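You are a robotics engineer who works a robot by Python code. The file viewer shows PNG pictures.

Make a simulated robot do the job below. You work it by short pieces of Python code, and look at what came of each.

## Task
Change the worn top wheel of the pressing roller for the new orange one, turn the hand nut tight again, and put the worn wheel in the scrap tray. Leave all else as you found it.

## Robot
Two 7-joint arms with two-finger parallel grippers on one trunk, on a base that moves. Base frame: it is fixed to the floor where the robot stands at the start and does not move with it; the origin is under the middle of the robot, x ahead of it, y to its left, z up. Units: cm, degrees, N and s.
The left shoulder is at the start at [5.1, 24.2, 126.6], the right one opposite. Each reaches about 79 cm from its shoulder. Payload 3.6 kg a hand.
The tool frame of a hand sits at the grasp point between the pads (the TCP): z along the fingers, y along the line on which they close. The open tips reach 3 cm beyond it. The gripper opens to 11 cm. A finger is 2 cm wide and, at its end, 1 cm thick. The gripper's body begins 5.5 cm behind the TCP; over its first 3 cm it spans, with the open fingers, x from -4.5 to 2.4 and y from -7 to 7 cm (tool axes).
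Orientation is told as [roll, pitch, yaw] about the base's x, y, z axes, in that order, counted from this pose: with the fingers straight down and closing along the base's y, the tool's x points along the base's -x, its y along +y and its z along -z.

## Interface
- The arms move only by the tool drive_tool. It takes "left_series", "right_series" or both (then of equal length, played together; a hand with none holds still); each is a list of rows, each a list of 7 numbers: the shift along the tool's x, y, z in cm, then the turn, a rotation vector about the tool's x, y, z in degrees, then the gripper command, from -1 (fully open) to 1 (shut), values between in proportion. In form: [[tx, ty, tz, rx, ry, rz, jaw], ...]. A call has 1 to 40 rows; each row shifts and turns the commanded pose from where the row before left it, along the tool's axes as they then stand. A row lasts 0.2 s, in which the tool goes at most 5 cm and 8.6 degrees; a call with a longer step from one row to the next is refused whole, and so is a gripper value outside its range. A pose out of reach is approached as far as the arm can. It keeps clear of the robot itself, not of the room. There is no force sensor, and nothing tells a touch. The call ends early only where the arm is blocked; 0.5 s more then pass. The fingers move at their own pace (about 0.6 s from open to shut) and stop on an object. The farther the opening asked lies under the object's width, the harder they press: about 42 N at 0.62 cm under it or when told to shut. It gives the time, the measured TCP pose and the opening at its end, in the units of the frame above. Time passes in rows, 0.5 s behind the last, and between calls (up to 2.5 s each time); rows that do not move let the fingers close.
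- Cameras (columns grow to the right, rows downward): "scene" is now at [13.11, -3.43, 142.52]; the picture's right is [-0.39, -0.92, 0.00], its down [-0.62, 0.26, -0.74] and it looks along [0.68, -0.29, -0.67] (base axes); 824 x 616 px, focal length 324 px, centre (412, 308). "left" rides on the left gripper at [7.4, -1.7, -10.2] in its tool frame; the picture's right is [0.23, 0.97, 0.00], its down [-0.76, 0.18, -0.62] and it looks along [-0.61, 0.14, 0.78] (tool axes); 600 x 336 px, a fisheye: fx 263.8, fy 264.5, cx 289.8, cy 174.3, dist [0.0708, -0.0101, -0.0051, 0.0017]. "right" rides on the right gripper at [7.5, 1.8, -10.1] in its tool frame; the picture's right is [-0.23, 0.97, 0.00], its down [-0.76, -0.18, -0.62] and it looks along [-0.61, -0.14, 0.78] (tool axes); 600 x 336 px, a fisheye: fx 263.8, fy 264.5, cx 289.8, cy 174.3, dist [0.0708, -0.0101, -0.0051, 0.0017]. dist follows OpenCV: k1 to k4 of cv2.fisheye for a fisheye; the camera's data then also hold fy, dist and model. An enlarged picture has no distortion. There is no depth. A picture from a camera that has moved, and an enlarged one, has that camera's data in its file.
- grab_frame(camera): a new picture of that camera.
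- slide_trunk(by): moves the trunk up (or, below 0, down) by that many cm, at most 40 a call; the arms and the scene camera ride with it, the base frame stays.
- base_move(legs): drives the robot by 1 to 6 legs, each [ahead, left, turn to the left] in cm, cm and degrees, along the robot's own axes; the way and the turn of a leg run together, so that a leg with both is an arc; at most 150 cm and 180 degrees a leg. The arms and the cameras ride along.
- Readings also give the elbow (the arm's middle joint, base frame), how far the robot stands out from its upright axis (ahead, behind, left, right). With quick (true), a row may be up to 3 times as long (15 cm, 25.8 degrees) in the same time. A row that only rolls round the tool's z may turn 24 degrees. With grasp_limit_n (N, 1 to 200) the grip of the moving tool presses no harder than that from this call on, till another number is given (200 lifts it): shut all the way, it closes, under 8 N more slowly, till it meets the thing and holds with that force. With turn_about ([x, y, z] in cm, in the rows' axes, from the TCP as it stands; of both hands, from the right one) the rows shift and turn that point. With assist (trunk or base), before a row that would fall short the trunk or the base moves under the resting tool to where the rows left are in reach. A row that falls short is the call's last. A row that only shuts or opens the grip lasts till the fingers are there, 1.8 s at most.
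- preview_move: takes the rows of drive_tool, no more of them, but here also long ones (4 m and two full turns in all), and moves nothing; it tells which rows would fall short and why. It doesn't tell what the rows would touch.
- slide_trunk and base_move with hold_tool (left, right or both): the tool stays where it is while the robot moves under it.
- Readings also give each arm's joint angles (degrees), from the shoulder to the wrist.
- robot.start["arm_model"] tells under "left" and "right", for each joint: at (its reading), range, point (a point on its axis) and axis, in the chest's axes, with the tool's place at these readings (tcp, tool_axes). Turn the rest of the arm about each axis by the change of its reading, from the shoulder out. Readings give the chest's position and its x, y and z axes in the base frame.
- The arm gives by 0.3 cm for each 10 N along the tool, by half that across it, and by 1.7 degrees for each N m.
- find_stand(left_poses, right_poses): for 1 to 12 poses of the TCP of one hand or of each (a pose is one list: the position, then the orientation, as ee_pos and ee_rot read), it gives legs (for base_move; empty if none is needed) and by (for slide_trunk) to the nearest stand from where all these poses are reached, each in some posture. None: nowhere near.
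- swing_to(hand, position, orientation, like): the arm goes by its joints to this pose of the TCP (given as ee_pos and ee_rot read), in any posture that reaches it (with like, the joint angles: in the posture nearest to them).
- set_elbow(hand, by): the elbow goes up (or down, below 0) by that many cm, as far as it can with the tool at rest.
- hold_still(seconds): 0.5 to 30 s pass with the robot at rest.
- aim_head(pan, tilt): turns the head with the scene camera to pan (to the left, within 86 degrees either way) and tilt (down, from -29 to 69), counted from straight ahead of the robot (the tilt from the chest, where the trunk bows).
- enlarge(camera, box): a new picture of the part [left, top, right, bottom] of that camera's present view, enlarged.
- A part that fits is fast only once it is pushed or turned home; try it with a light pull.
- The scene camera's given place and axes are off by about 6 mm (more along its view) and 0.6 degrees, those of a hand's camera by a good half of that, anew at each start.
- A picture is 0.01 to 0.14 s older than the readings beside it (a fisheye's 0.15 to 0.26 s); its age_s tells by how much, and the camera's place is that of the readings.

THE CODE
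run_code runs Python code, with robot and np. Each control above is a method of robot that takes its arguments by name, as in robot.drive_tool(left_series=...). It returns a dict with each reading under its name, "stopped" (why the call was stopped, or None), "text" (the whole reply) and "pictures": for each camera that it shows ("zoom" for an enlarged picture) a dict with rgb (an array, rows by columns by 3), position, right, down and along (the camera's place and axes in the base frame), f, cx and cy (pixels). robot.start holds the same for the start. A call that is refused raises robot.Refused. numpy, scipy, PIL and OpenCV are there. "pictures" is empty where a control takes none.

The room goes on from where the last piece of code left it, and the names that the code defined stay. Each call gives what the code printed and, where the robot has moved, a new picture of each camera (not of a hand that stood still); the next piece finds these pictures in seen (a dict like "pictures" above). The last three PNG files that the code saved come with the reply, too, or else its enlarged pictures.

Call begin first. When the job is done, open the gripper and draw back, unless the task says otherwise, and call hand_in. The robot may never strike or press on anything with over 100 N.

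Request:
begin()

```text
The code runs in /workdir/runs/start0.
clock: 0.0
left_ee_pos: [40.88, 4.87, 119.31]
left_ee_rot: [0.0, 0.0, 0.0]
left_finger_gap: 11.01
left_joint angles: [116.6, 21.2, -94.2, 102.0, 145.6, -109.0, 115.0]
left_elbow: [33.21, 32.75, 137.48]
right_ee_pos: [33.73, -23.51, 125.94]
right_ee_rot: [-0.1, -0.1, 0.1]
right_finger_gap: 11.01
right_joint angles: [138.2, 56.0, -102.5, 122.4, 163.9, -120.5, 107.0]
right_elbow: [19.83, -48.4, 139.77]
trunk travel left (down, up): [-38.0, 38.3]
robot x, y, heading: [0.1, 0.02, -0.4]
stands out: [46.6, 27.2, 38.4, 55.1]
chest position: [3.12, -0.06, 126.74]
chest axes: [[0.9963, 0.0, -0.0855], [0.0, 1.0, 0.0001], [0.0855, -0.0001, 0.9963]]
head pan, tilt: [-22.9, 42.0]
at 0 s; pictures: scene, right, left
```

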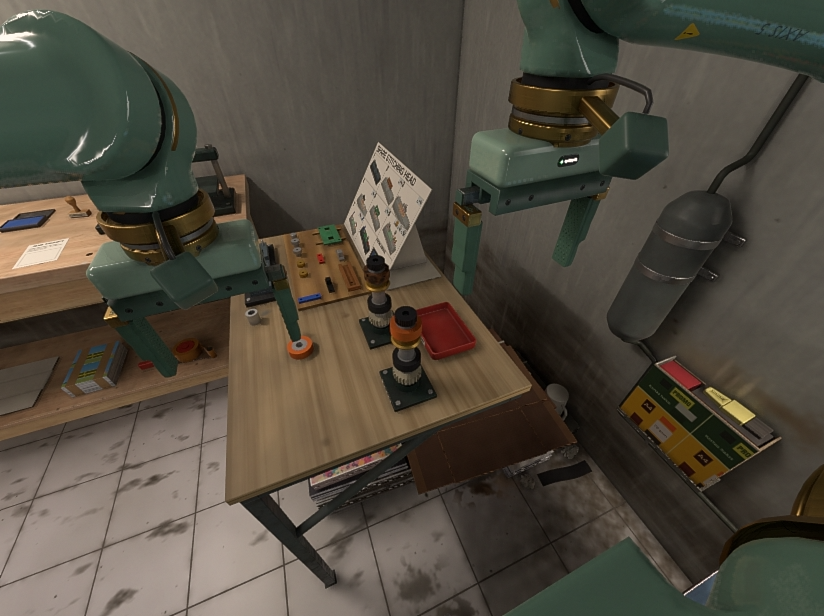

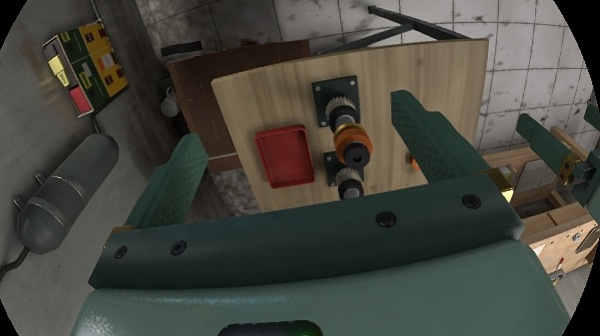

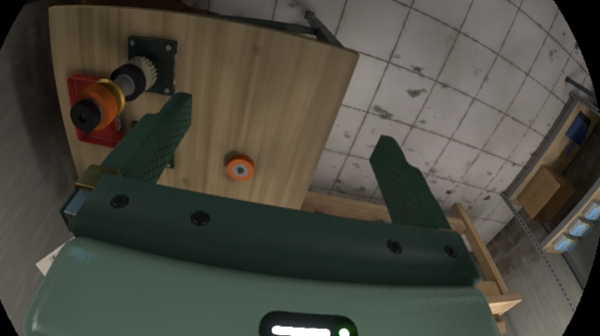

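```python
from PIL import Image
import json
def save(p,name):
    Image.fromarray(np.asarray(p['rgb']).astype(np.uint8)).save(name)
print({k:(v if k not in('pictures','text') else None) for k,v in robot.start.items()})
r=robot.enlarge(camera='scene',box=[330,235,480,420]); save(r['pictures']['zoom'],'z1.png')
print({k:v for k,v in r['pictures']['zoom'].items() if k!='rgb'}, r['pictures']['zoom']['rgb'].shape)
r=robot.enlarge(camera='scene',box=[230,200,400,370]); save(r['pictures']['zoom'],'z2.png')
r=robot.enlarge(camera='scene',box=[330,135,450,275]); save(r['pictures']['zoom'],'z3.png')
```

```text
{'stopped': None, 'text': None, 'clock': 0.0, 'left_ee_pos': [40.88, 4.87, 119.31], 'left_ee_rot': [0.0, 0.0, 0.0], 'left_finger_gap': 11.01, 'left_joint angles': [116.6, 21.2, -94.2, 102.0, 145.6, -109.0, 115.0], 'left_elbow': [33.21, 32.75, 137.48], 'right_ee_pos': [33.73, -23.51, 125.94], 'right_ee_rot': [-0.1, -0.1, 0.1], 'right_finger_gap': 11.01, 'right_joint angles': [138.2, 56.0, -102.5, 122.4, 163.9, -120.5, 107.0], 'right_elbow': [19.83, -48.4, 139.77], 'trunk travel left (down, up)': [-38.0, 38.3], 'robot x, y, heading': [0.1, 0.02, -0.4], 'stands out': [46.6, 27.2, 38.4, 55.1], 'chest position': [3.12, -0.06, 126.74], 'chest axes': [[0.9963, 0.0, -0.0855], [0.0, 1.0, 0.0001], [0.0855, -0.0001, 0.9963]], 'head pan, tilt': [-22.9, 42.0], 'pictures': None, 'arm_model': {'left': {'at': [116.62, 21.19, -94.18, 101.95, 145.63, -108.95, 114.99], 'range': [[-66.0, 170.0], [-23.0, 147.0], [-147.0, 147.0], [2.0, 144.0], [-164.0, 164.0], [-164.0, 164.0], [-172.0, 172.0]], 'point': [[1.94, 17.38, 0.02], [1.94, 24.18, 0.02], [9.74, 27.57, 3.93], [28.98, 32.75, 13.35], [33.18, 24.15, 14.67], [36.6, 4.86, 14.83], [37.06, 4.87, 9.35]], 'axis': [[0.0, -1.0, 0.0001], [-0.4485, 0.0001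, 0.8938], [-0.8333, -0.3615, -0.4182], [0.4238, 0.0679, -0.9032], [-0.1747, 0.9846, -0.0079], [-0.8247, 0.3652, 0.4319], [-0.0848, -0.0003, 0.9964]], 'slides': [False, False, False, False, False, False, False], 'tcp': [38.21, 4.87, -4.1], 'tool_axes': [[-0.9964, -0.0007, -0.0848], [-0.0007, 1.0, 0.0002], [0.0848, 0.0003, -0.9964]]}, 'right': {'at': [138.21, 56.02, -102.48, 122.42, 163.86, -120.48, 107.01], 'range': [[-66.0, 170.0], [-23.0, 147.0], [-147.0, 147.0], [2.0, 144.0], [-164.0, 164.0], [-164.0, 164.0], [-172.0, 172.0]], 'point': [[1.94, -17.36, 0.02], [1.94, -24.16, 0.02], [5.43, -31.92, 3.93], [15.6, -48.44, 14.38], [21.22, -41.28, 17.64], [28.89, -23.55, 20.86], [29.37, -23.56, 15.38]], 'axis': [[0.0, -1.0, 0.0001], [0.7459, -0.0001, -0.6661], [0.3723, -0.8292, 0.417], [-0.6089, 0.1209, 0.784], [0.3917, 0.9053, 0.1646], [0.8684, 0.2542, -0.4257], [0.0878, -0.0006, -0.9961]], 'slides': [False, False, False, False, False, False, False], 'tcp': [30.56, -23.56, 1.94], 'tool_axes': [[-0.9961, -0.0014, -0.0878], [-0.0014, 1.0, -0.0007], [0.0878, -0.0006, -0.9961]]}}}
{'position': array([ 13.11,  -3.43, 142.52]), 'right': array([-3.889e-01, -9.213e-01,  1.000e-04]), 'down': array([-0.6169,  0.2603, -0.7428]), 'along': array([ 0.6843, -0.2889, -0.6696]), 'f': 1078.9, 'cx': 435.3, 'cy': 243.1, 'age_s': 0.023} (616, 824, 3)
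at 0 s; pictures: z1.png, z2.png, z3.png
```

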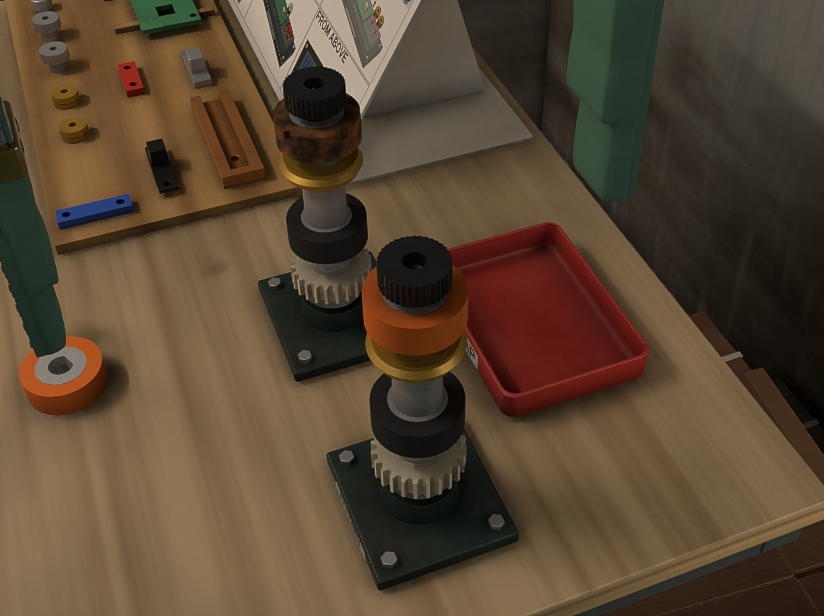

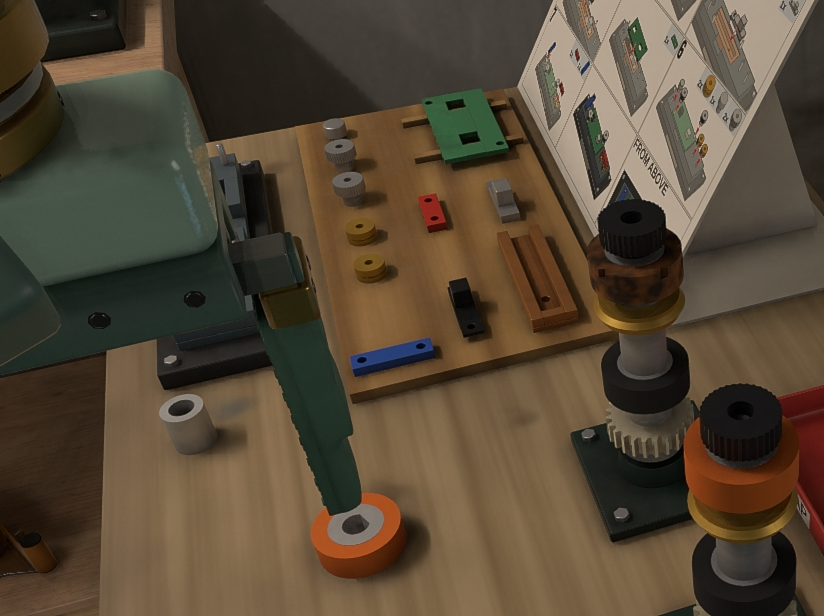

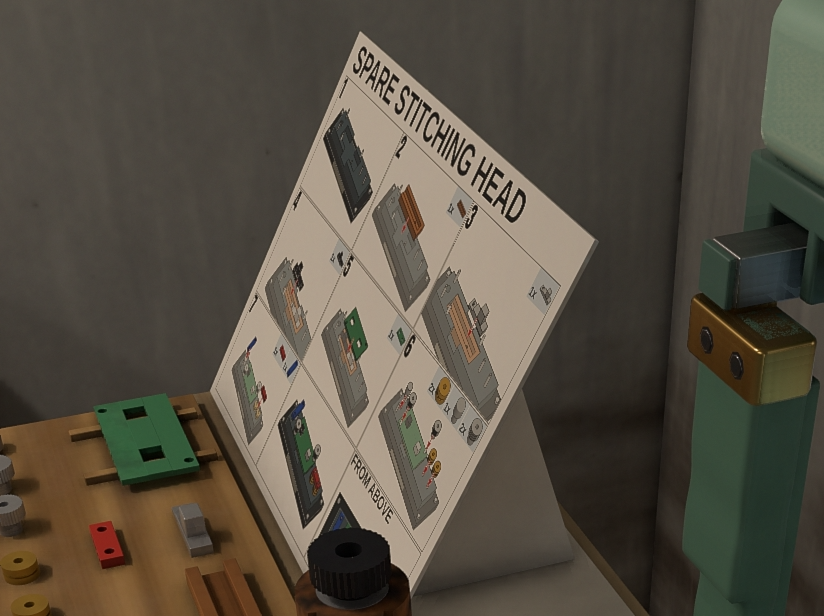

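```python
r=robot.enlarge(camera='scene',box=[345,245,410,310]); save(r['pictures']['zoom'],'z1.png')
r=robot.enlarge(camera='left',box=[205,140,275,195]); save(r['pictures']['zoom'],'z2.png')
r=robot.enlarge(camera='right',box=[250,70,400,210]); save(r['pictures']['zoom'],'z3.png')
for k,v in robot.start['pictures'].items(): print(k,{a:b for a,b in v.items() if a!='rgb'})
```

```text
scene {'position': array([ 13.11,  -3.43, 142.52]), 'right': array([-3.889e-01, -9.213e-01,  1.000e-04]), 'down': array([-0.6169,  0.2603, -0.7428]), 'along': array([ 0.6843, -0.2889, -0.6696]), 'f': 324.0, 'cx': 412.0, 'cy': 308.0, 'age_s': 0.023}
right {'position': array([ 26.36, -21.81, 136.09]), 'right': array([0.2274, 0.9738, 0.002 ]), 'down': array([ 0.76  , -0.1787,  0.6248]), 'along': array([ 0.6088, -0.1406, -0.7808]), 'f': 263.8, 'cx': 289.8, 'cy': 174.3, 'fy': 264.5, 'dist': array([ 0.0708, -0.0101, -0.0051,  0.0017]), 'model': 'fisheye', 'age_s': 0.255}
left {'position': array([ 33.6 ,   3.2 , 129.68]), 'right': array([-0.227 ,  0.9739,  0.0015]), 'down': array([0.7628, 0.1768, 0.622 ]), 'along': array([ 0.6055,  0.1424, -0.783 ]), 'f': 263.8, 'cx': 289.8, 'cy': 174.3, 'fy': 264.5, 'dist': array([ 0.0708, -0.0101, -0.0051,  0.0017]), 'model': 'fisheye', 'age_s': 0.177}
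at 0 s; pictures: z1.png, z2.png, z3.png
```

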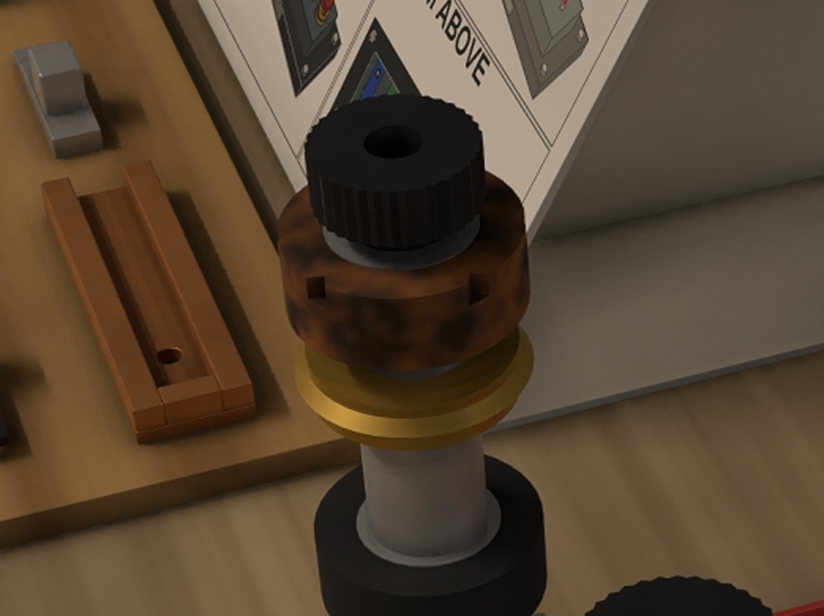

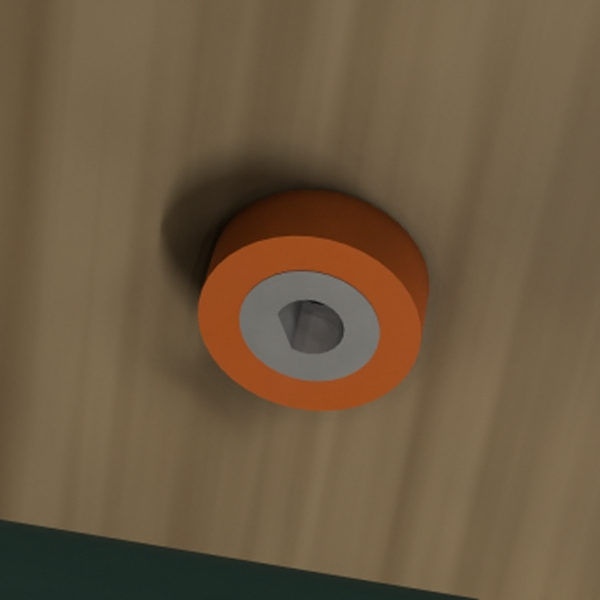

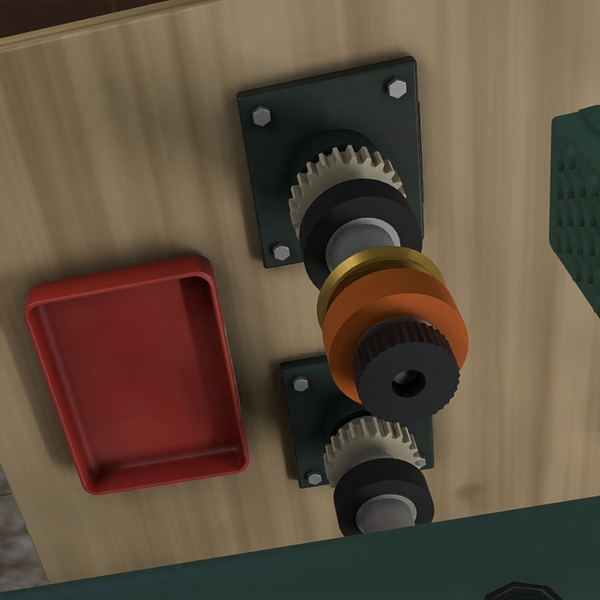

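```python
import cv2
from scipy.spatial.transform import Rotation as Rot
R0=np.diag([-1.,1,-1])
def Rof(rpy): return Rot.from_euler('xyz',rpy,degrees=True).as_matrix()@R0
def rpyof(R): return Rot.from_matrix(R@R0).as_euler('xyz',degrees=True)
def ray(p,u,v):
    if p.get('model')=='fisheye':
        x=(u-p['cx'])/p['f']; y=(v-p['cy'])/p['fy']
        td=np.hypot(x,y); k=p['dist']; t=td
        for i in range(20):
            t=td/(1+k[0]*t**2+k[1]*t**4+k[2]*t**6+k[3]*t**8)
        s=np.tan(t)/td if td>1e-9 else 1
        x*=s;y*=s
    else:
        x=(u-p['cx'])/p['f']; y=(v-p['cy'])/p.get('fy',p['f'])
    d=np.array(p['along'])+x*np.array(p['right'])+y*np.array(p['down'])
    return np.array(p['position'],float), d/np.linalg.norm(d)
def proj(p,X):
    d=np.array(X,float)-p['position']
    x=d@p['right'];y=d@p['down'];z=d@p['along']
    if p.get('model')=='fisheye':
        r=np.hypot(x,y);t=np.arctan2(r,z);k=p['dist']
        td=t*(1+k[0]*t**2+k[1]*t**4+k[2]*t**6+k[3]*t**8)
        return np.array([p['cx']+p['f']*td*x/r,p['cy']+p['fy']*td*y/r]).T
    return np.array([p['cx']+p['f']*x/z,p['cy']+p.get('fy',p['f'])*y/z]).T
def tri(*obs):
    A=np.zeros((3,3));b=np.zeros(3);rs=[]
    for p,u,v in obs:
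        o,d=ray(p,u,v);M=np.eye(3)-np.outer(d,d);A+=M;b+=M@o;rs.append((o,M))
    X=np.linalg.solve(A,b)
    return X.round(2),[round(float(np.linalg.norm(M@(X-o))),2) for o,M in rs]
def onz(p,u,v,z):
    o,d=ray(p,u,v);return (o+d*(z-o[2])/d[2]).round(2)
def zoom(cam,box,name=None):
    r=robot.enlarge(camera=cam,box=[int(b) for b in box]);p=r['pictures']['zoom']
    if name: save(p,name)
    return p
S1=zoom('scene',[330,235,480,420]); S2=zoom('scene',[230,200,400,370])
Lw=zoom('left',[205,140,275,195]); Rz=zoom('right',[250,70,400,210])
L2=zoom('left',[50,20,190,170],'z1.png')
print('near nut',tri((S1,414,260),(Rz,408,380)))
print('near bolt',tri((S1,496,521),(Rz,262,115)), tri((S1,389,558),(Rz,397,88)))
print('new wheel',tri((S1,61,365),(Lw,310,326)))
print('far bolt',tri((S1,305,356),(Rz,419,462)))
```

```text
near nut (array([ 48.5 , -17.33, 107.03]), [0.12, 0.12])
near bolt (array([ 44.47, -20.49,  88.88]), [0.02, 0.02]) (array([ 44.66, -13.94,  88.82]), [0.01, 0.01])
new wheel (array([66.45,  0.87, 88.87]), [0.03, 0.03])
far bolt (array([ 64.83, -14.64,  88.86]), [2.87, 2.87])
at 0 s; pictures: z1.png
```

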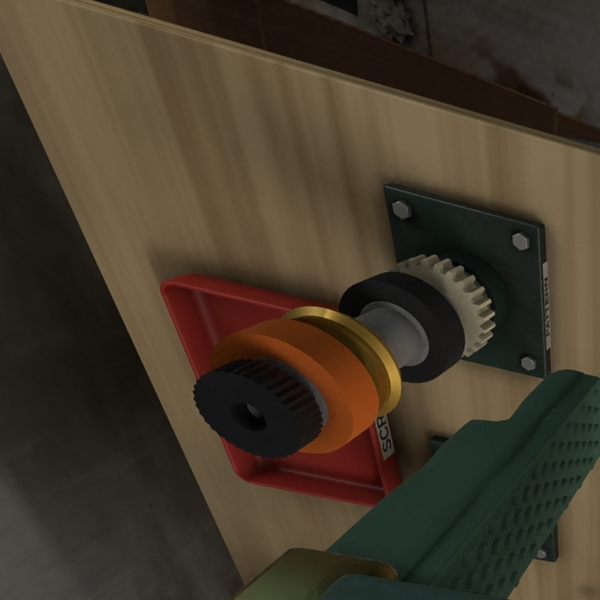

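```python
print('far nut',onz(S1,314,82,107.0))
for uv in [(305,356),(275,283),(346,457)]: print(onz(S1,*uv,88.85))
print('far bolts R',onz(Rz,300,384,88.85),onz(Rz,314,478,88.85),onz(Rz,419,462,88.85),onz(Rz,280,252,88.85))
print('tray', [onz(Rz,u,v,90) for u,v in [(28,308),(213,275),(247,468),(85,493)]])
print('tray', [onz(S1,u,v,90) for u,v in [(510,402),(647,355),(552,224)]])
sc=robot.start['pictures']['scene']
print('table',[onz(sc,u,v,87) for u,v in [(226,500),(531,384),(232,290)]])
print(robot.find_stand(right_poses=[[65,-18,106,0,0,y] for y in (-90,0,90,180)]+[[66,1,88,0,0,0],[57,-30,95,0,0,0]])['text'])
print(robot.find_stand(left_poses=[[65,-18,106,0,0,y] for y in (-90,0,90,180)]+[[66,1,88,0,0,0]])['text'])
```

```text
far nut [ 65.25 -17.68 107.  ]
[ 60.99 -14.23  88.85]
[ 68.49 -14.39  88.85]
[ 52.15 -14.01  88.85]
far bolts R [ 60.95 -20.88  88.85] [ 68.51 -21.01  88.85] [ 68.7  -14.36  88.85] [ 52.05 -20.75  88.85]
tray [array([ 51.65, -34.7 ,  90.  ]), array([ 51.96, -24.46,  90.  ]), array([ 65.71, -24.98,  90.  ]), array([ 65.41, -35.33,  90.  ])]
tray [array([ 51.3 , -24.62,  90.  ]), array([ 51.38, -34.57,  90.  ]), array([ 65.37, -34.89,  90.  ])]
table [array([40.22, 16.29, 87.  ]), array([ 39.22, -40.69,  87.  ]), array([95.69, 14.99, 87.  ])]
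legs: [[15.0, 7.5, 0.0]]
by: -10.0
legs: [[22.5, -15.0, 0.0]]
by: 0.0
at 0 s; pictures: scene
```

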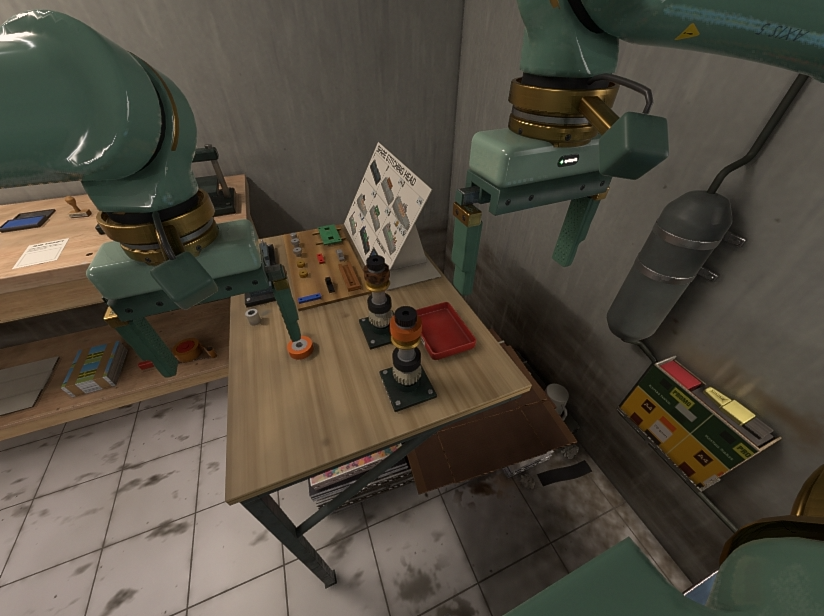

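```python
r=robot.aim_head(pan=0,tilt=69)
print(r['text'])
p=robot.grab_frame(camera='scene')['pictures']['scene']
print({a:b for a,b in p.items() if a!='rgb'})
```

```text
clock: 1.3
left_ee_pos: [40.88, 4.87, 119.31]
left_ee_rot: [0.0, 0.0, 0.0]
left_finger_gap: 11.01
left_joint angles: [116.6, 21.2, -94.2, 102.0, 145.6, -108.9, 115.0]
left_elbow: [33.21, 32.75, 137.48]
right_ee_pos: [33.73, -23.51, 125.94]
right_ee_rot: [-0.1, -0.1, 0.1]
right_finger_gap: 11.01
right_joint angles: [138.2, 56.0, -102.5, 122.4, 163.9, -120.5, 107.0]
right_elbow: [19.83, -48.4, 139.77]
trunk travel left (down, up): [-38.0, 38.3]
robot x, y, heading: [0.1, 0.02, -0.4]
stands out: [46.6, 27.2, 38.4, 55.1]
chest position: [3.12, -0.06, 126.74]
chest axes: [[0.9963, 0.0, -0.0855], [0.0, 1.0, 0.0001], [0.0855, -0.0001, 0.9963]]
head pan, tilt: [0.1, 68.7]
{'position': array([ 10.82,  -0.  , 139.05]), 'right': array([ 1.3e-03, -1.0e+00, -1.0e-04]), 'down': array([-0.9321, -0.0012, -0.3621]), 'along': array([ 3.621e-01,  6.000e-04, -9.321e-01]), 'f': 324.0, 'cx': 412.0, 'cy': 308.0, 'age_s': 0.036}
at 1 s; pictures: scene
```

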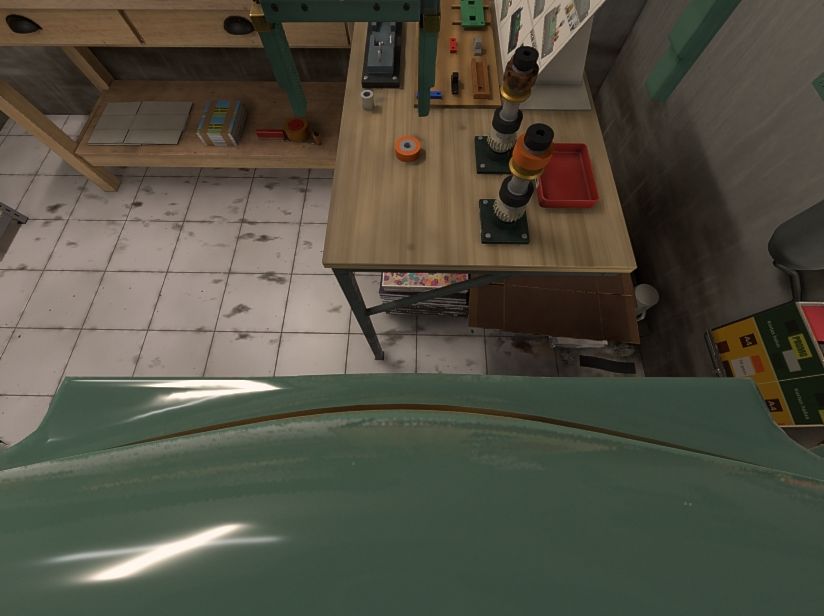

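```python
print('leg foot',onz(p,380,359,0), onz(sc,331,586,0))
print('card L',tri((p,470,327),(sc,421,494)))
print('card R',tri((p,638,343),(sc,577,444)))
print('table corner',tri((p,323,263),(sc,226,500)), tri((p,636,267),(sc,531,384)))
print('dark thing',onz(p,585,367,0),onz(p,632,373,0))
print('mags',onz(p,382,314,0))
print('box on wall',tri((p,708,334),(sc,657,362)))
for poses in ([[65,-17.7,106,0,0,y] for y in (-90,0,90)],[[65,-17.7,112,0,0,y] for y in (-90,0,90)]+[[58,-29.5,93,0,0,0]],[[66.5,1,88,0,0,0],[65,-17.7,112,0,0,0]]):
    print(robot.find_stand(right_poses=poses)['text'])
print(robot.find_stand(left_poses=[[66.5,1,88,0,0,0],[65,-17.7,112,0,0,0]])['text'])
zoom('scene',[340,240,680,400],'z1.png')
```

```text
leg foot [41.08 13.94  0.  ] [40.61 14.54  0.  ]
card L (array([ 45.29, -20.03,  32.18]), [0.03, 0.03])
card R (array([ 35.82, -67.32,  45.55]), [0.33, 0.33])
table corner (array([41.97, 17.52, 83.28]), [0.11, 0.11]) (array([ 39.89, -41.69,  85.52]), [0.03, 0.03])
dark thing [ 37.72 -74.33   0.  ] [ 35.17 -93.91   0.  ]
mags [61.88 13.8   0.  ]
box on wall (array([  1.65,  31.53, 172.08]), [0.76, 0.76])
legs: [[15.0, 0.0, 0.0]]
by: 0.0
legs: [[15.0, 0.0, 0.0]]
by: 0.0
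legs: [[15.0, 7.5, 0.0]]
by: -10.0
legs: [[22.5, -15.0, 0.0]]
by: 0.0
at 1 s; pictures: scene, z1.png
```

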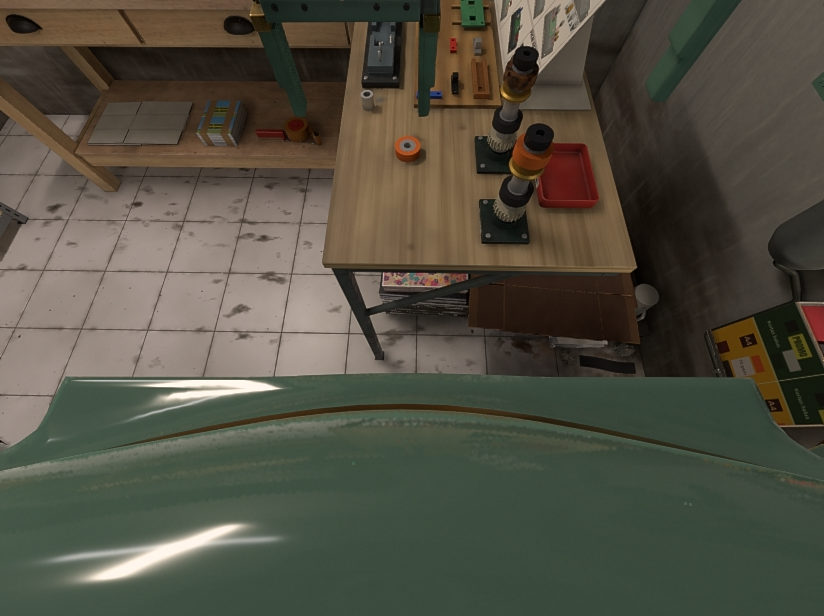

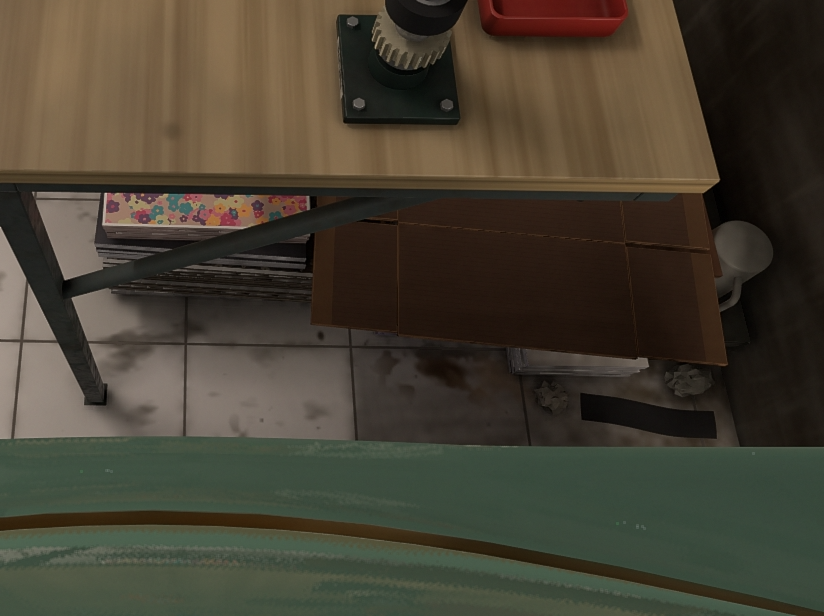

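```python
def show(r,keys=('clock','stopped','left_ee_pos','left_ee_rot','left_finger_gap','left_joint angles','right_ee_pos','right_ee_rot','right_finger_gap','right_joint angles')):
    print({k:r.get(k) for k in keys})
r=robot.base_move(legs=[[9,6,0]])
print(r['text'])
r=robot.aim_head(pan=-20,tilt=42)
```

```text
clock: 3.4
left_ee_pos: [49.94, 10.89, 119.21]
left_ee_rot: [0.0, 0.0, 0.0]
left_finger_gap: 11.01
left_joint angles: [116.6, 21.3, -94.2, 102.0, 145.6, -109.0, 115.0]
left_elbow: [41.99, 38.74, 137.46]
right_ee_pos: [42.74, -17.53, 125.94]
right_ee_rot: [-0.1, -0.1, 0.0]
right_finger_gap: 11.01
right_joint angles: [138.3, 56.1, -102.5, 122.5, 163.9, -120.5, 107.0]
right_elbow: [28.68, -42.62, 139.56]
trunk travel left (down, up): [-38.0, 38.3]
robot x, y, heading: [8.92, 6.26, -0.0]
stands out: [46.7, 32.1, 38.4, 55.1]
chest position: [12.12, 5.92, 126.69]
chest axes: [[0.9963, -0.0014, -0.0859], [0.0014, 1.0, -0.0001], [0.0859, 0.0, 0.9963]]
head pan, tilt: [0.1, 68.7]
at 5 s; pictures: scene, right, left
```

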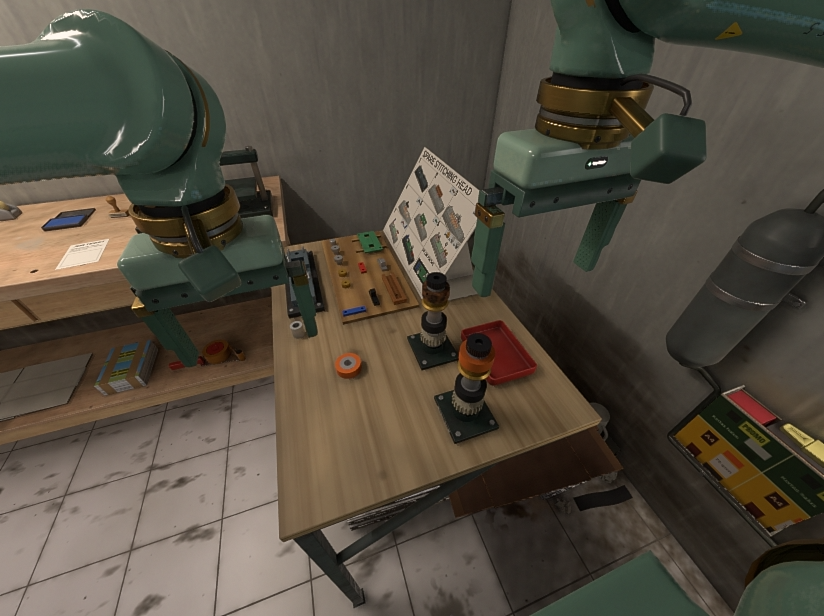

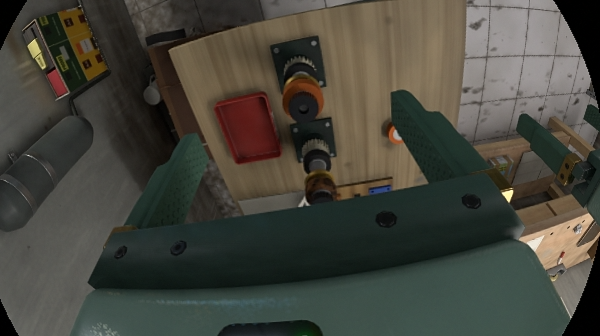

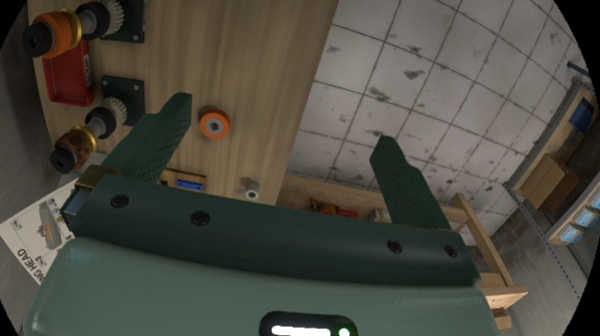

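```python
state={'r':r,'jaw':{'left':-1,'right':-1}}
def pose(h):
    r=state['r'];return np.array(r[h+'_ee_pos'],float),Rof(r[h+'_ee_rot'])
def rows_to(h,pos=None,R=None,jaw=None,step=3.0,astep=7.0,start=None,n=None):
    p0,Ra=start if start is not None else pose(h)
    pos=p0 if pos is None else np.array(pos,float)
    R=Ra if R is None else (Rof(R) if np.ndim(R)==1 else R)
    jaw=state['jaw'][h] if jaw is None else jaw
    rv=Rot.from_matrix(Ra.T@R).as_rotvec(degrees=True)
    if n is None: n=int(max(1,np.ceil(np.linalg.norm(pos-p0)/step),np.ceil(np.linalg.norm(rv)/astep)))
    rows=[];Rc=Ra.copy()
    for i in range(n):
        rows.append([*(Rc.T@((pos-p0)/n)),*(rv/n),jaw]);Rc=Rc@Rot.from_rotvec(rv/n,degrees=True).as_matrix()
    return [[float(x) for x in row] for row in rows]
def drive(h,rows,quiet=False,**kw):
    for i in range(0,len(rows),40):
        r=robot.drive_tool(**{h+'_series':rows[i:i+40]},**kw)
        state['r']=r
        if r['stopped']: print('STOPPED',r['stopped']);break
    state['jaw'][h]=rows[-1][6]
    if not quiet: print(h,r['clock'],r[h+'_ee_pos'],r[h+'_ee_rot'],'gap',r[h+'_finger_gap'],r[h+'_joint angles'])
    return r
def go(h,pos=None,R=None,jaw=None,step=3.0,astep=7.0,quiet=False,**kw):
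    return drive(h,rows_to(h,pos,R,jaw,step,astep),quiet=quiet,**kw)
def prev(h,pos=None,R=None):
    print(robot.preview_move(**{h+'_series':rows_to(h,pos,R)[:40]})['text'])
def frame(cam): return robot.grab_frame(camera=cam)['pictures'][cam]
def zoomat(cam,X,half=30,name=None,p=None):
    p=p or frame(cam); u,v=proj(p,X); H,W=p['rgb'].shape[:2]
    u=min(max(u,half),W-half-1); v=min(max(v,half),H-half-1)
    return zoom(cam,[u-half,v-half,u+half,v+half],name)
s2=seen['scene']
print('card top near',tri((sc,432,188),(s2,480,191)))
print('card top far',tri((sc,378,142),(s2,424,147)))
A=zoomat('left',[65,-17.7,103],30,'z1.png')
B=zoomat('scene',[65,-17.7,103],40,'z2.png')
prev('right',[65,-17.7,116],[0,0,0])
```

```text
card top near (array([108.12, -50.74, 101.17]), [0.77, 0.77])
card top far (array([124.41, -38.23, 111.62]), [0.01, 0.01])
every row is in reach
at 5 s; pictures: scene, z1.png, z2.png
```

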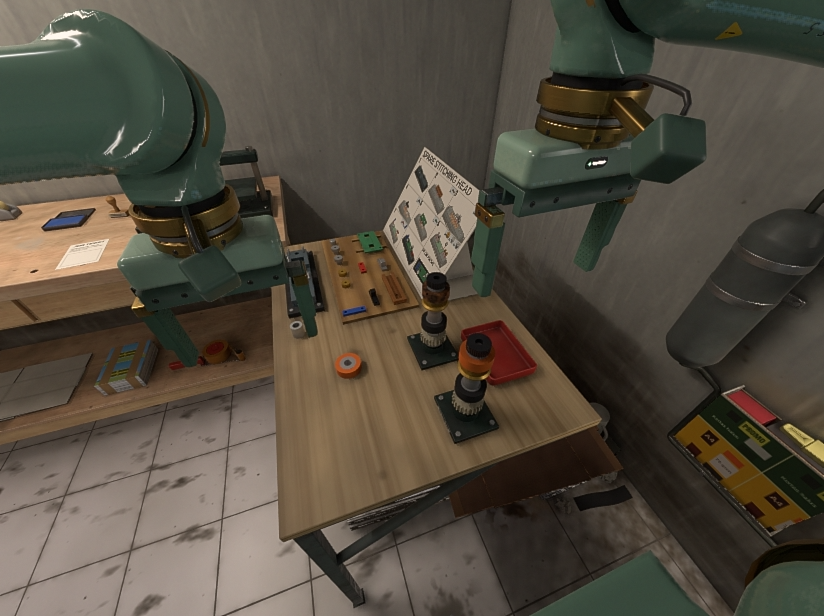

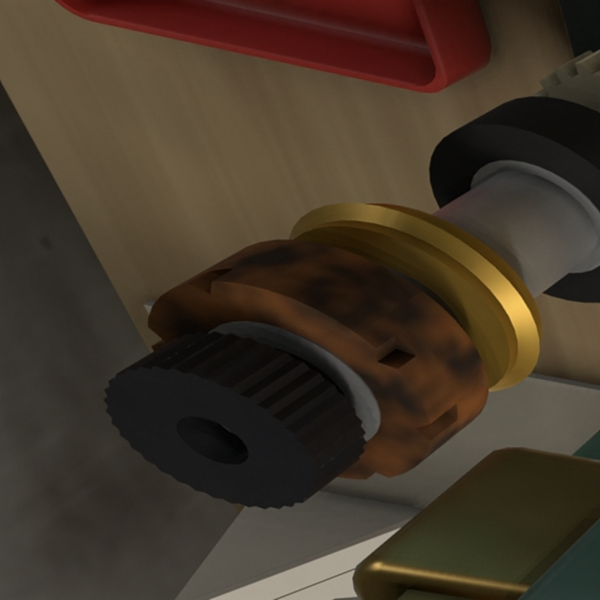

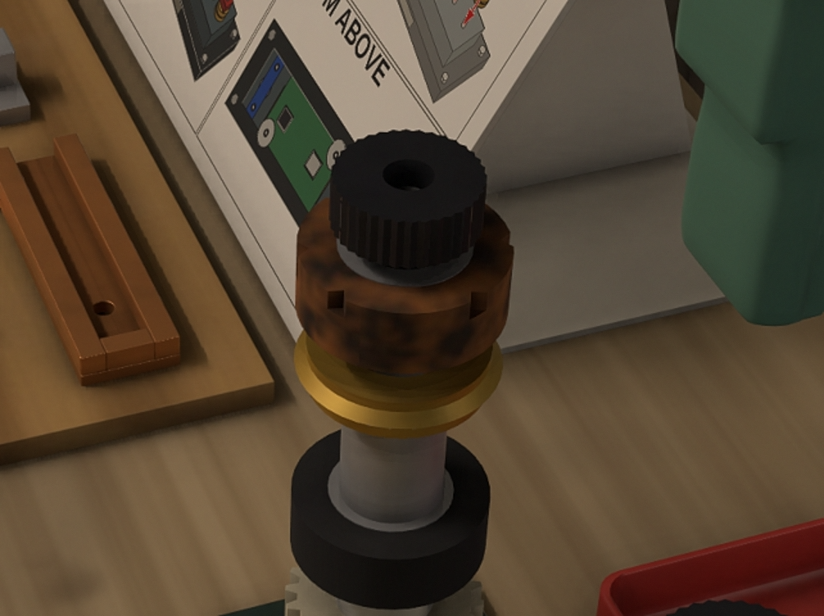

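```python
print('nut',tri((A,213,440),(B,408,175)))
go('right',[64.9,-17.6,115],[0,0,0])
robot.hold_still(seconds=0.5)
C=zoomat('right',[65,-17.7,105],45,'z1.png')
```

```text
nut (array([ 65.58, -17.54, 106.84]), [0.03, 0.03])
right 7.0 [64.77, -17.56, 114.93] [-0.1, 0.0, 0.0] gap 11.01 [108.3, 34.4, -98.9, 74.4, 137.6, -112.1, 75.8]
at 8 s; pictures: scene, right, z1.png
```

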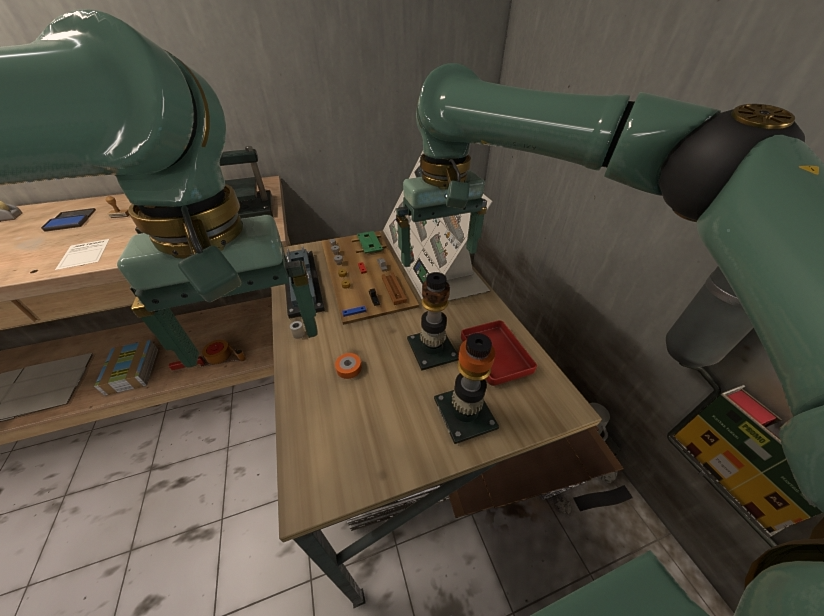

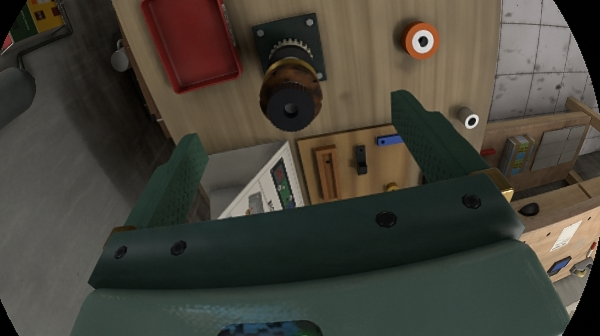

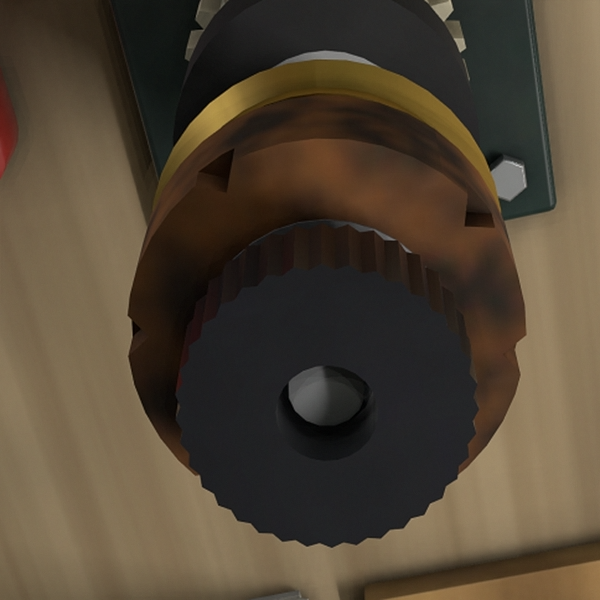

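```python
camL=np.array([7.4,-1.7,-10.2]); camR=np.array([7.5,1.8,-10.1])
RL=Rof([0,-65,-70]); pL=np.array([55.8,8,106.5])-RL@camL
print(pL)
prev('left',pL+[0,0,6],RL)
prev('left',pL,RL)
```

```text
[ 61.62885304  -3.04417464 108.89597135]
every row is in reach
every row is in reach
at 8 s; pictures: scene
```

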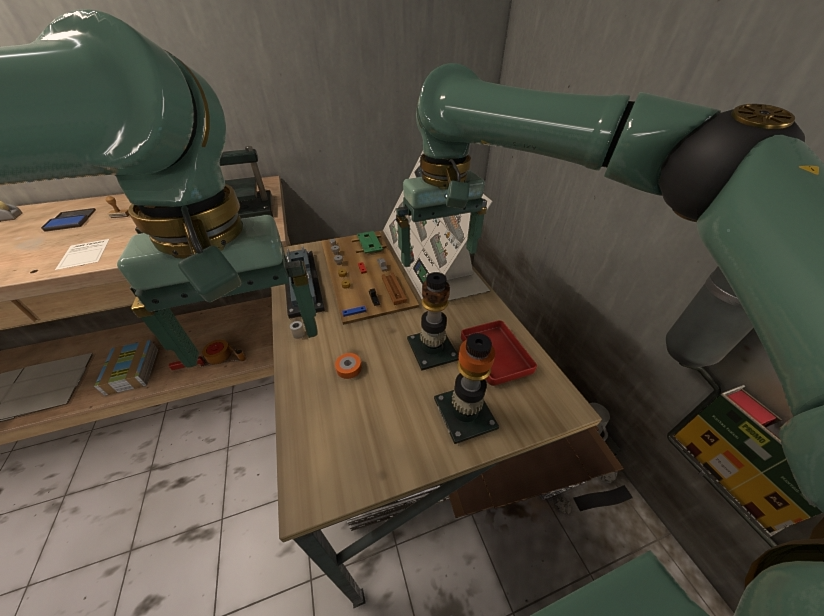

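```python
go('left',pL+[-1,3,3],RL)
go('left',pL,RL)
robot.hold_still(seconds=0.5)
def rectify(p,O,ex,ey,w,h,s,grid=True,lab=None):
    # plane O + a*ex + b*ey ; a in [-w/2,w/2] to the right, b up
    W,H=int(w*s),int(h*s)
    a=(np.arange(W)-W/2)/s; b=(H/2-np.arange(H))/s
    X=np.array(O,float)+a[None,:,None]*np.array(ex)+b[:,None,None]*np.array(ey)
    uv=proj(p,X.reshape(-1,3)).reshape(H,W,2).astype(np.float32)
    im=cv2.remap(np.ascontiguousarray(p['rgb']).astype(np.uint8),uv[...,0]-0.5,uv[...,1]-0.5,cv2.INTER_CUBIC)
    return im
def bright(im,g=0.65): return (255*(im/255.)**g).astype(np.uint8)
def side(cam,O,half=40,w=10,h=10,s=80,name='side.png',g=0.65):
    p=zoomat(cam,O,half)
    d=np.array(O,float)-p['position'];d[2]=0;d/=np.linalg.norm(d)
    ex=np.array([d[1],-d[0],0])
    im=bright(rectify(p,O,ex,[0,0,1],w,h,s),g)
    H,W=im.shape[:2]
    for z in np.arange(np.ceil((O[2]-h/2)*2)/2,O[2]+h/2,0.5):
        v=int(round(H/2-(z-O[2])*s)); L=30 if z%1==0 else 12
        cv2.line(im,(0,v),(L,v),(0,255,255),1);cv2.line(im,(W-L,v),(W,v),(0,255,255),1)
        if z%1==0: cv2.putText(im,'%d'%z,(32,v+4),0,0.45,(0,255,255),1)
    for a in np.arange(-int(w/2),int(w/2)+1):
        u=int(W/2+a*s);cv2.line(im,(u,0),(u,25 if a==0 else 12),(0,255,255),1);cv2.line(im,(u,H-(25 if a==0 else 12)),(u,H),(0,255,255),1)
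    if name: Image.fromarray(im).save(name)
    return p,im,ex
P=np.array([65.3,-17.6])
sd=side('left',[*P,105],half=50)
```

```text
left 10.8 [60.67, -0.12, 111.82] [-0.4, -65.1, -69.4] gap 11.01 [68.5, 25.2, -67.8, 99.0, 83.8, -44.0, 6.4]
left 11.8 [61.62, -3.03, 108.89] [0.3, -64.8, -70.4] gap 11.01 [66.7, 19.5, -69.3, 91.8, 82.1, -41.7, 2.1]
at 12 s; pictures: scene, left, side.png
```

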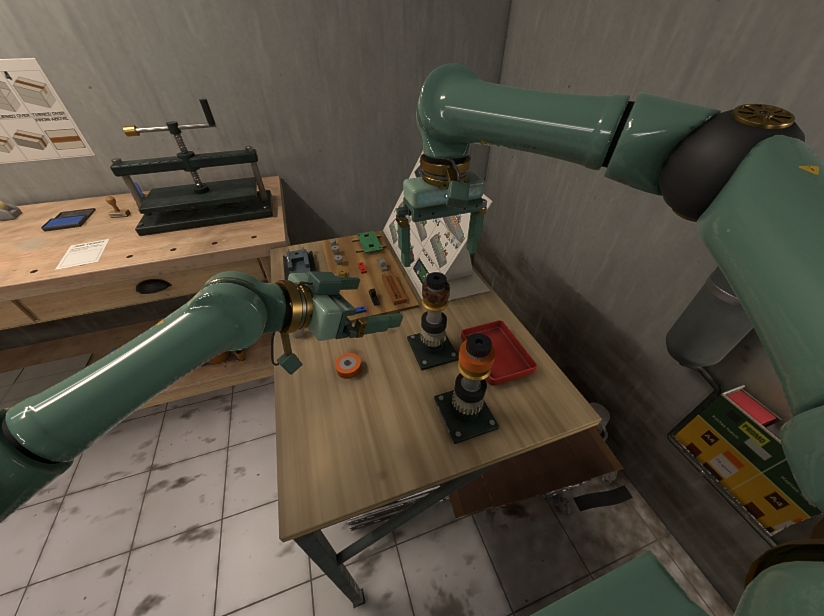

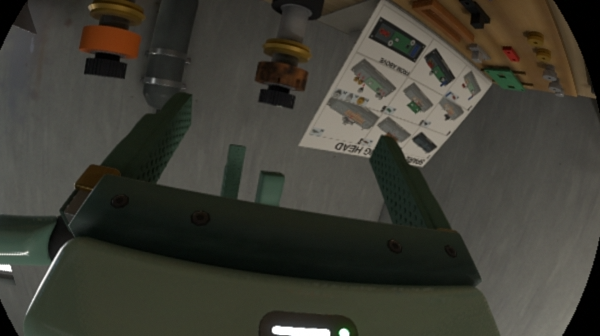

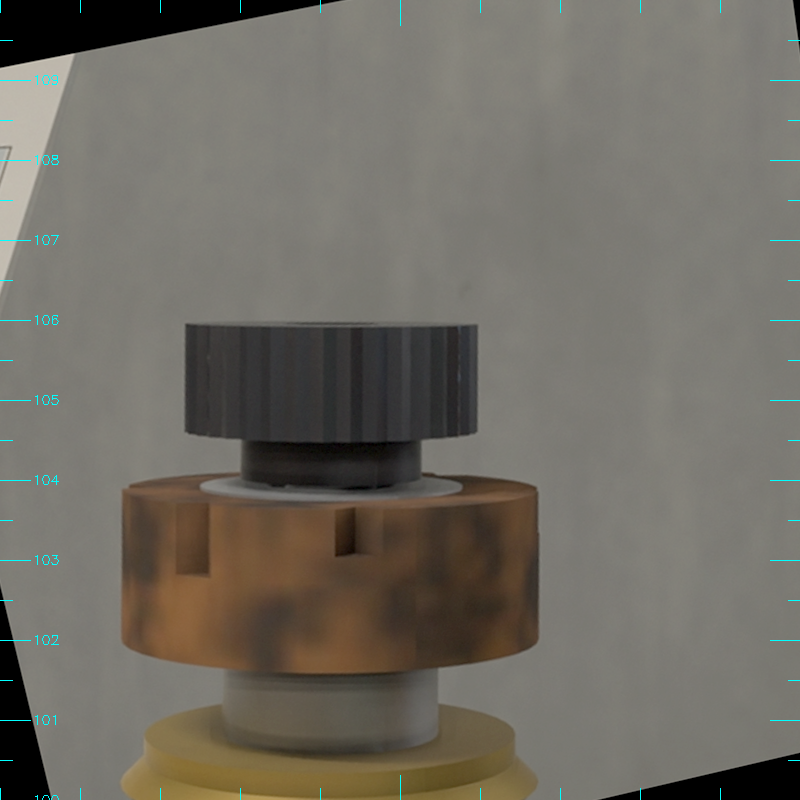

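```python
def top(cam,O,half=45,w=8,s=80,name=None,g=0.6,p=None):
    p=p or zoomat(cam,O,half)
    # picture: up = +x, right = -y
    im=bright(rectify(p,O,[0,-1,0],[1,0,0],w,w,s),g)
    if name: Image.fromarray(im).save(name)
    return p,im
views=[]
for yaw in (-80,0,100,180):
    go('right',[64.9,-17.4,113],[0,0,yaw],astep=8)
    r=robot.hold_still(seconds=0.6); state['r']=r
    p,im=top('right',[65,-17.4,106.2],half=55,w=6,s=80)
    views.append(dict(yaw=yaw,p=p,im=im,pos=np.array(r['right_ee_pos']),rot=r['right_ee_rot'],full=frame('right')))
    print(r['right_ee_pos'],r['right_ee_rot'])
Image.fromarray(np.vstack([np.hstack([views[0]['im'],views[1]['im']]),np.hstack([views[2]['im'],views[3]['im']])])).save('z1.png')
```

```text
right 15.1 [65.07, -17.44, 112.93] [0.1, 0.0, -80.0] gap 11.01 [115.7, 32.0, -115.9, 74.9, 140.6, -97.6, 147.0]
[65.08, -17.45, 112.93] [0.1, 0.1, -79.9]
right 18.6 [64.8, -17.39, 113.21] [0.3, 0.2, 0.1] gap 11.01 [105.9, 34.9, -97.9, 75.4, 135.2, -110.6, 75.8]
[64.79, -17.4, 113.19] [0.3, 0.2, 0.1]
right 22.2 [65.03, -17.33, 113.1] [0.1, 0.1, 99.8] gap 11.01 [93.5, 34.2, -77.0, 75.0, 130.6, -126.9, -14.7]
[65.02, -17.32, 113.11] [0.1, 0.2, 99.6]
right 25.6 [64.84, -17.48, 112.74] [-0.1, 0.1, -179.7] gap 11.01 [84.1, 31.7, -60.7, 75.8, 129.9, -142.2, -85.9]
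[64.85, -17.49, 112.75] [0.1, 0.1, -179.7]
at 26 s; pictures: scene, right, z1.png
```

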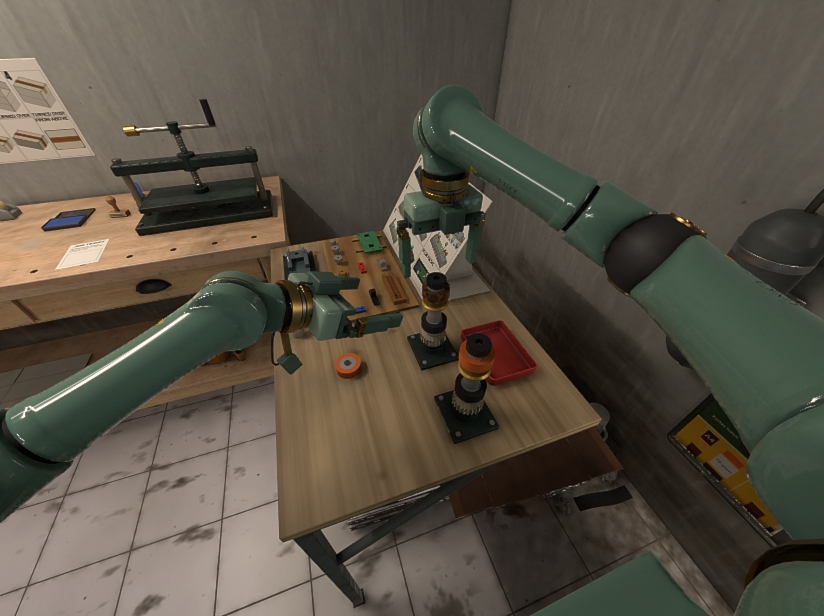

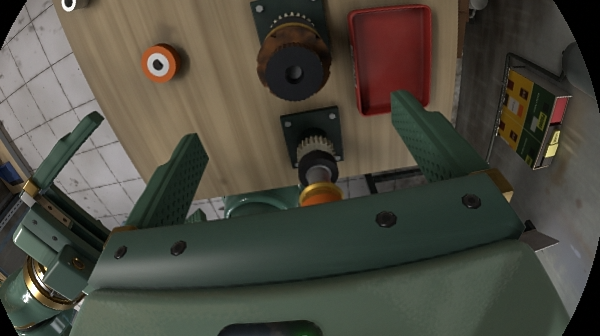

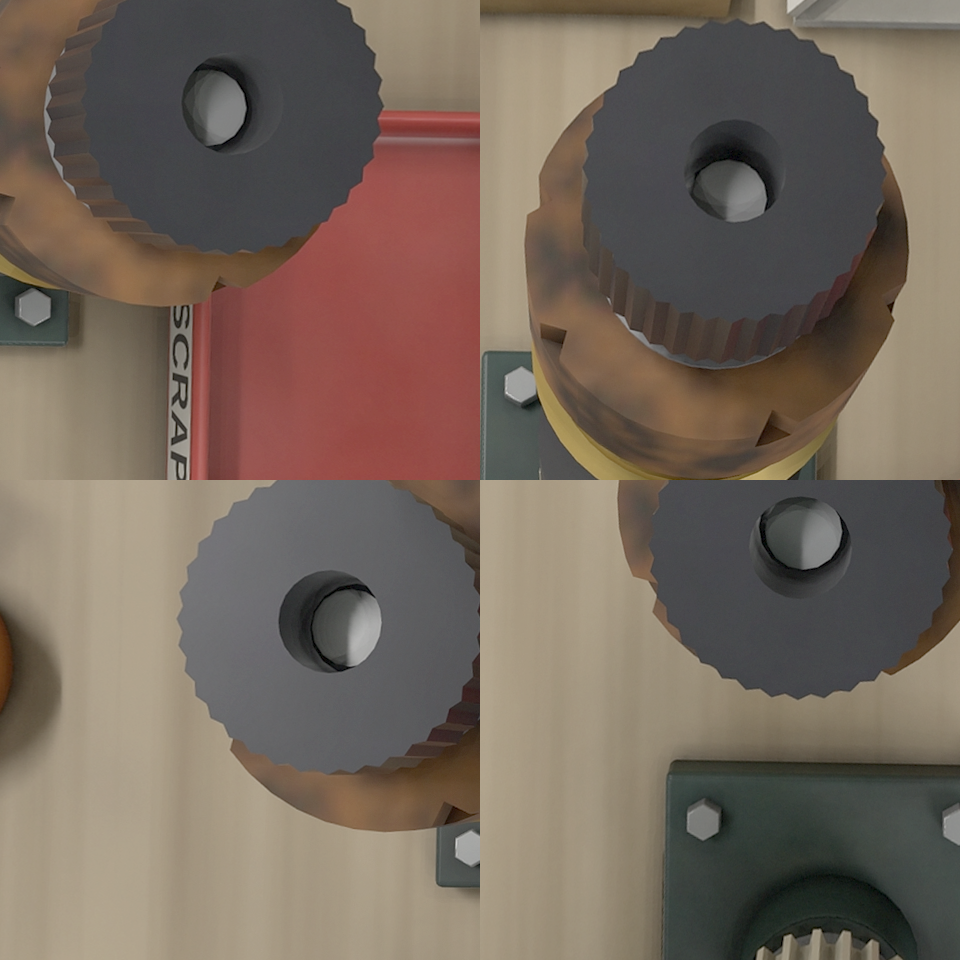

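```python
P=np.array([66.5,-17.96])
def jawfor(gap): return float(np.clip(1-2*gap/11.0,-1,1))
def settle(t=0.5):
    r=robot.hold_still(seconds=t); state['r']=r; return r
go('right',[*P,113],[0,0,112],astep=8)
go('right',[*P,111],[0,0,112],jaw=jawfor(5.5),step=1)
r=settle(); show(r)
sd=side('left',[*P,106],half=60)
```

```text
right 28.4 [66.43, -17.9, 113.17] [0.4, -0.1, 111.8] gap 11.01 [93.3, 31.9, -75.8, 69.2, 129.9, -128.1, -29.7]
right 29.5 [66.63, -18.04, 111.15] [0.2, 0.1, 111.9] gap 5.49 [89.5, 31.9, -73.1, 69.7, 125.7, -127.0, -30.7]
{'clock': 30.0, 'stopped': None, 'left_ee_pos': [61.63, -3.03, 108.9], 'left_ee_rot': [0.3, -64.8, -70.4], 'left_finger_gap': 11.01, 'left_joint angles': [66.8, 19.5, -69.2, 91.9, 82.1, -41.7, 2.2], 'right_ee_pos': [66.41, -17.97, 110.96], 'right_ee_rot': [0.2, 0.1, 111.9], 'right_finger_gap': 5.49, 'right_joint angles': [89.4, 31.9, -73.0, 69.8, 125.6, -126.9, -30.7]}
at 30 s; pictures: scene, right, side.png
```

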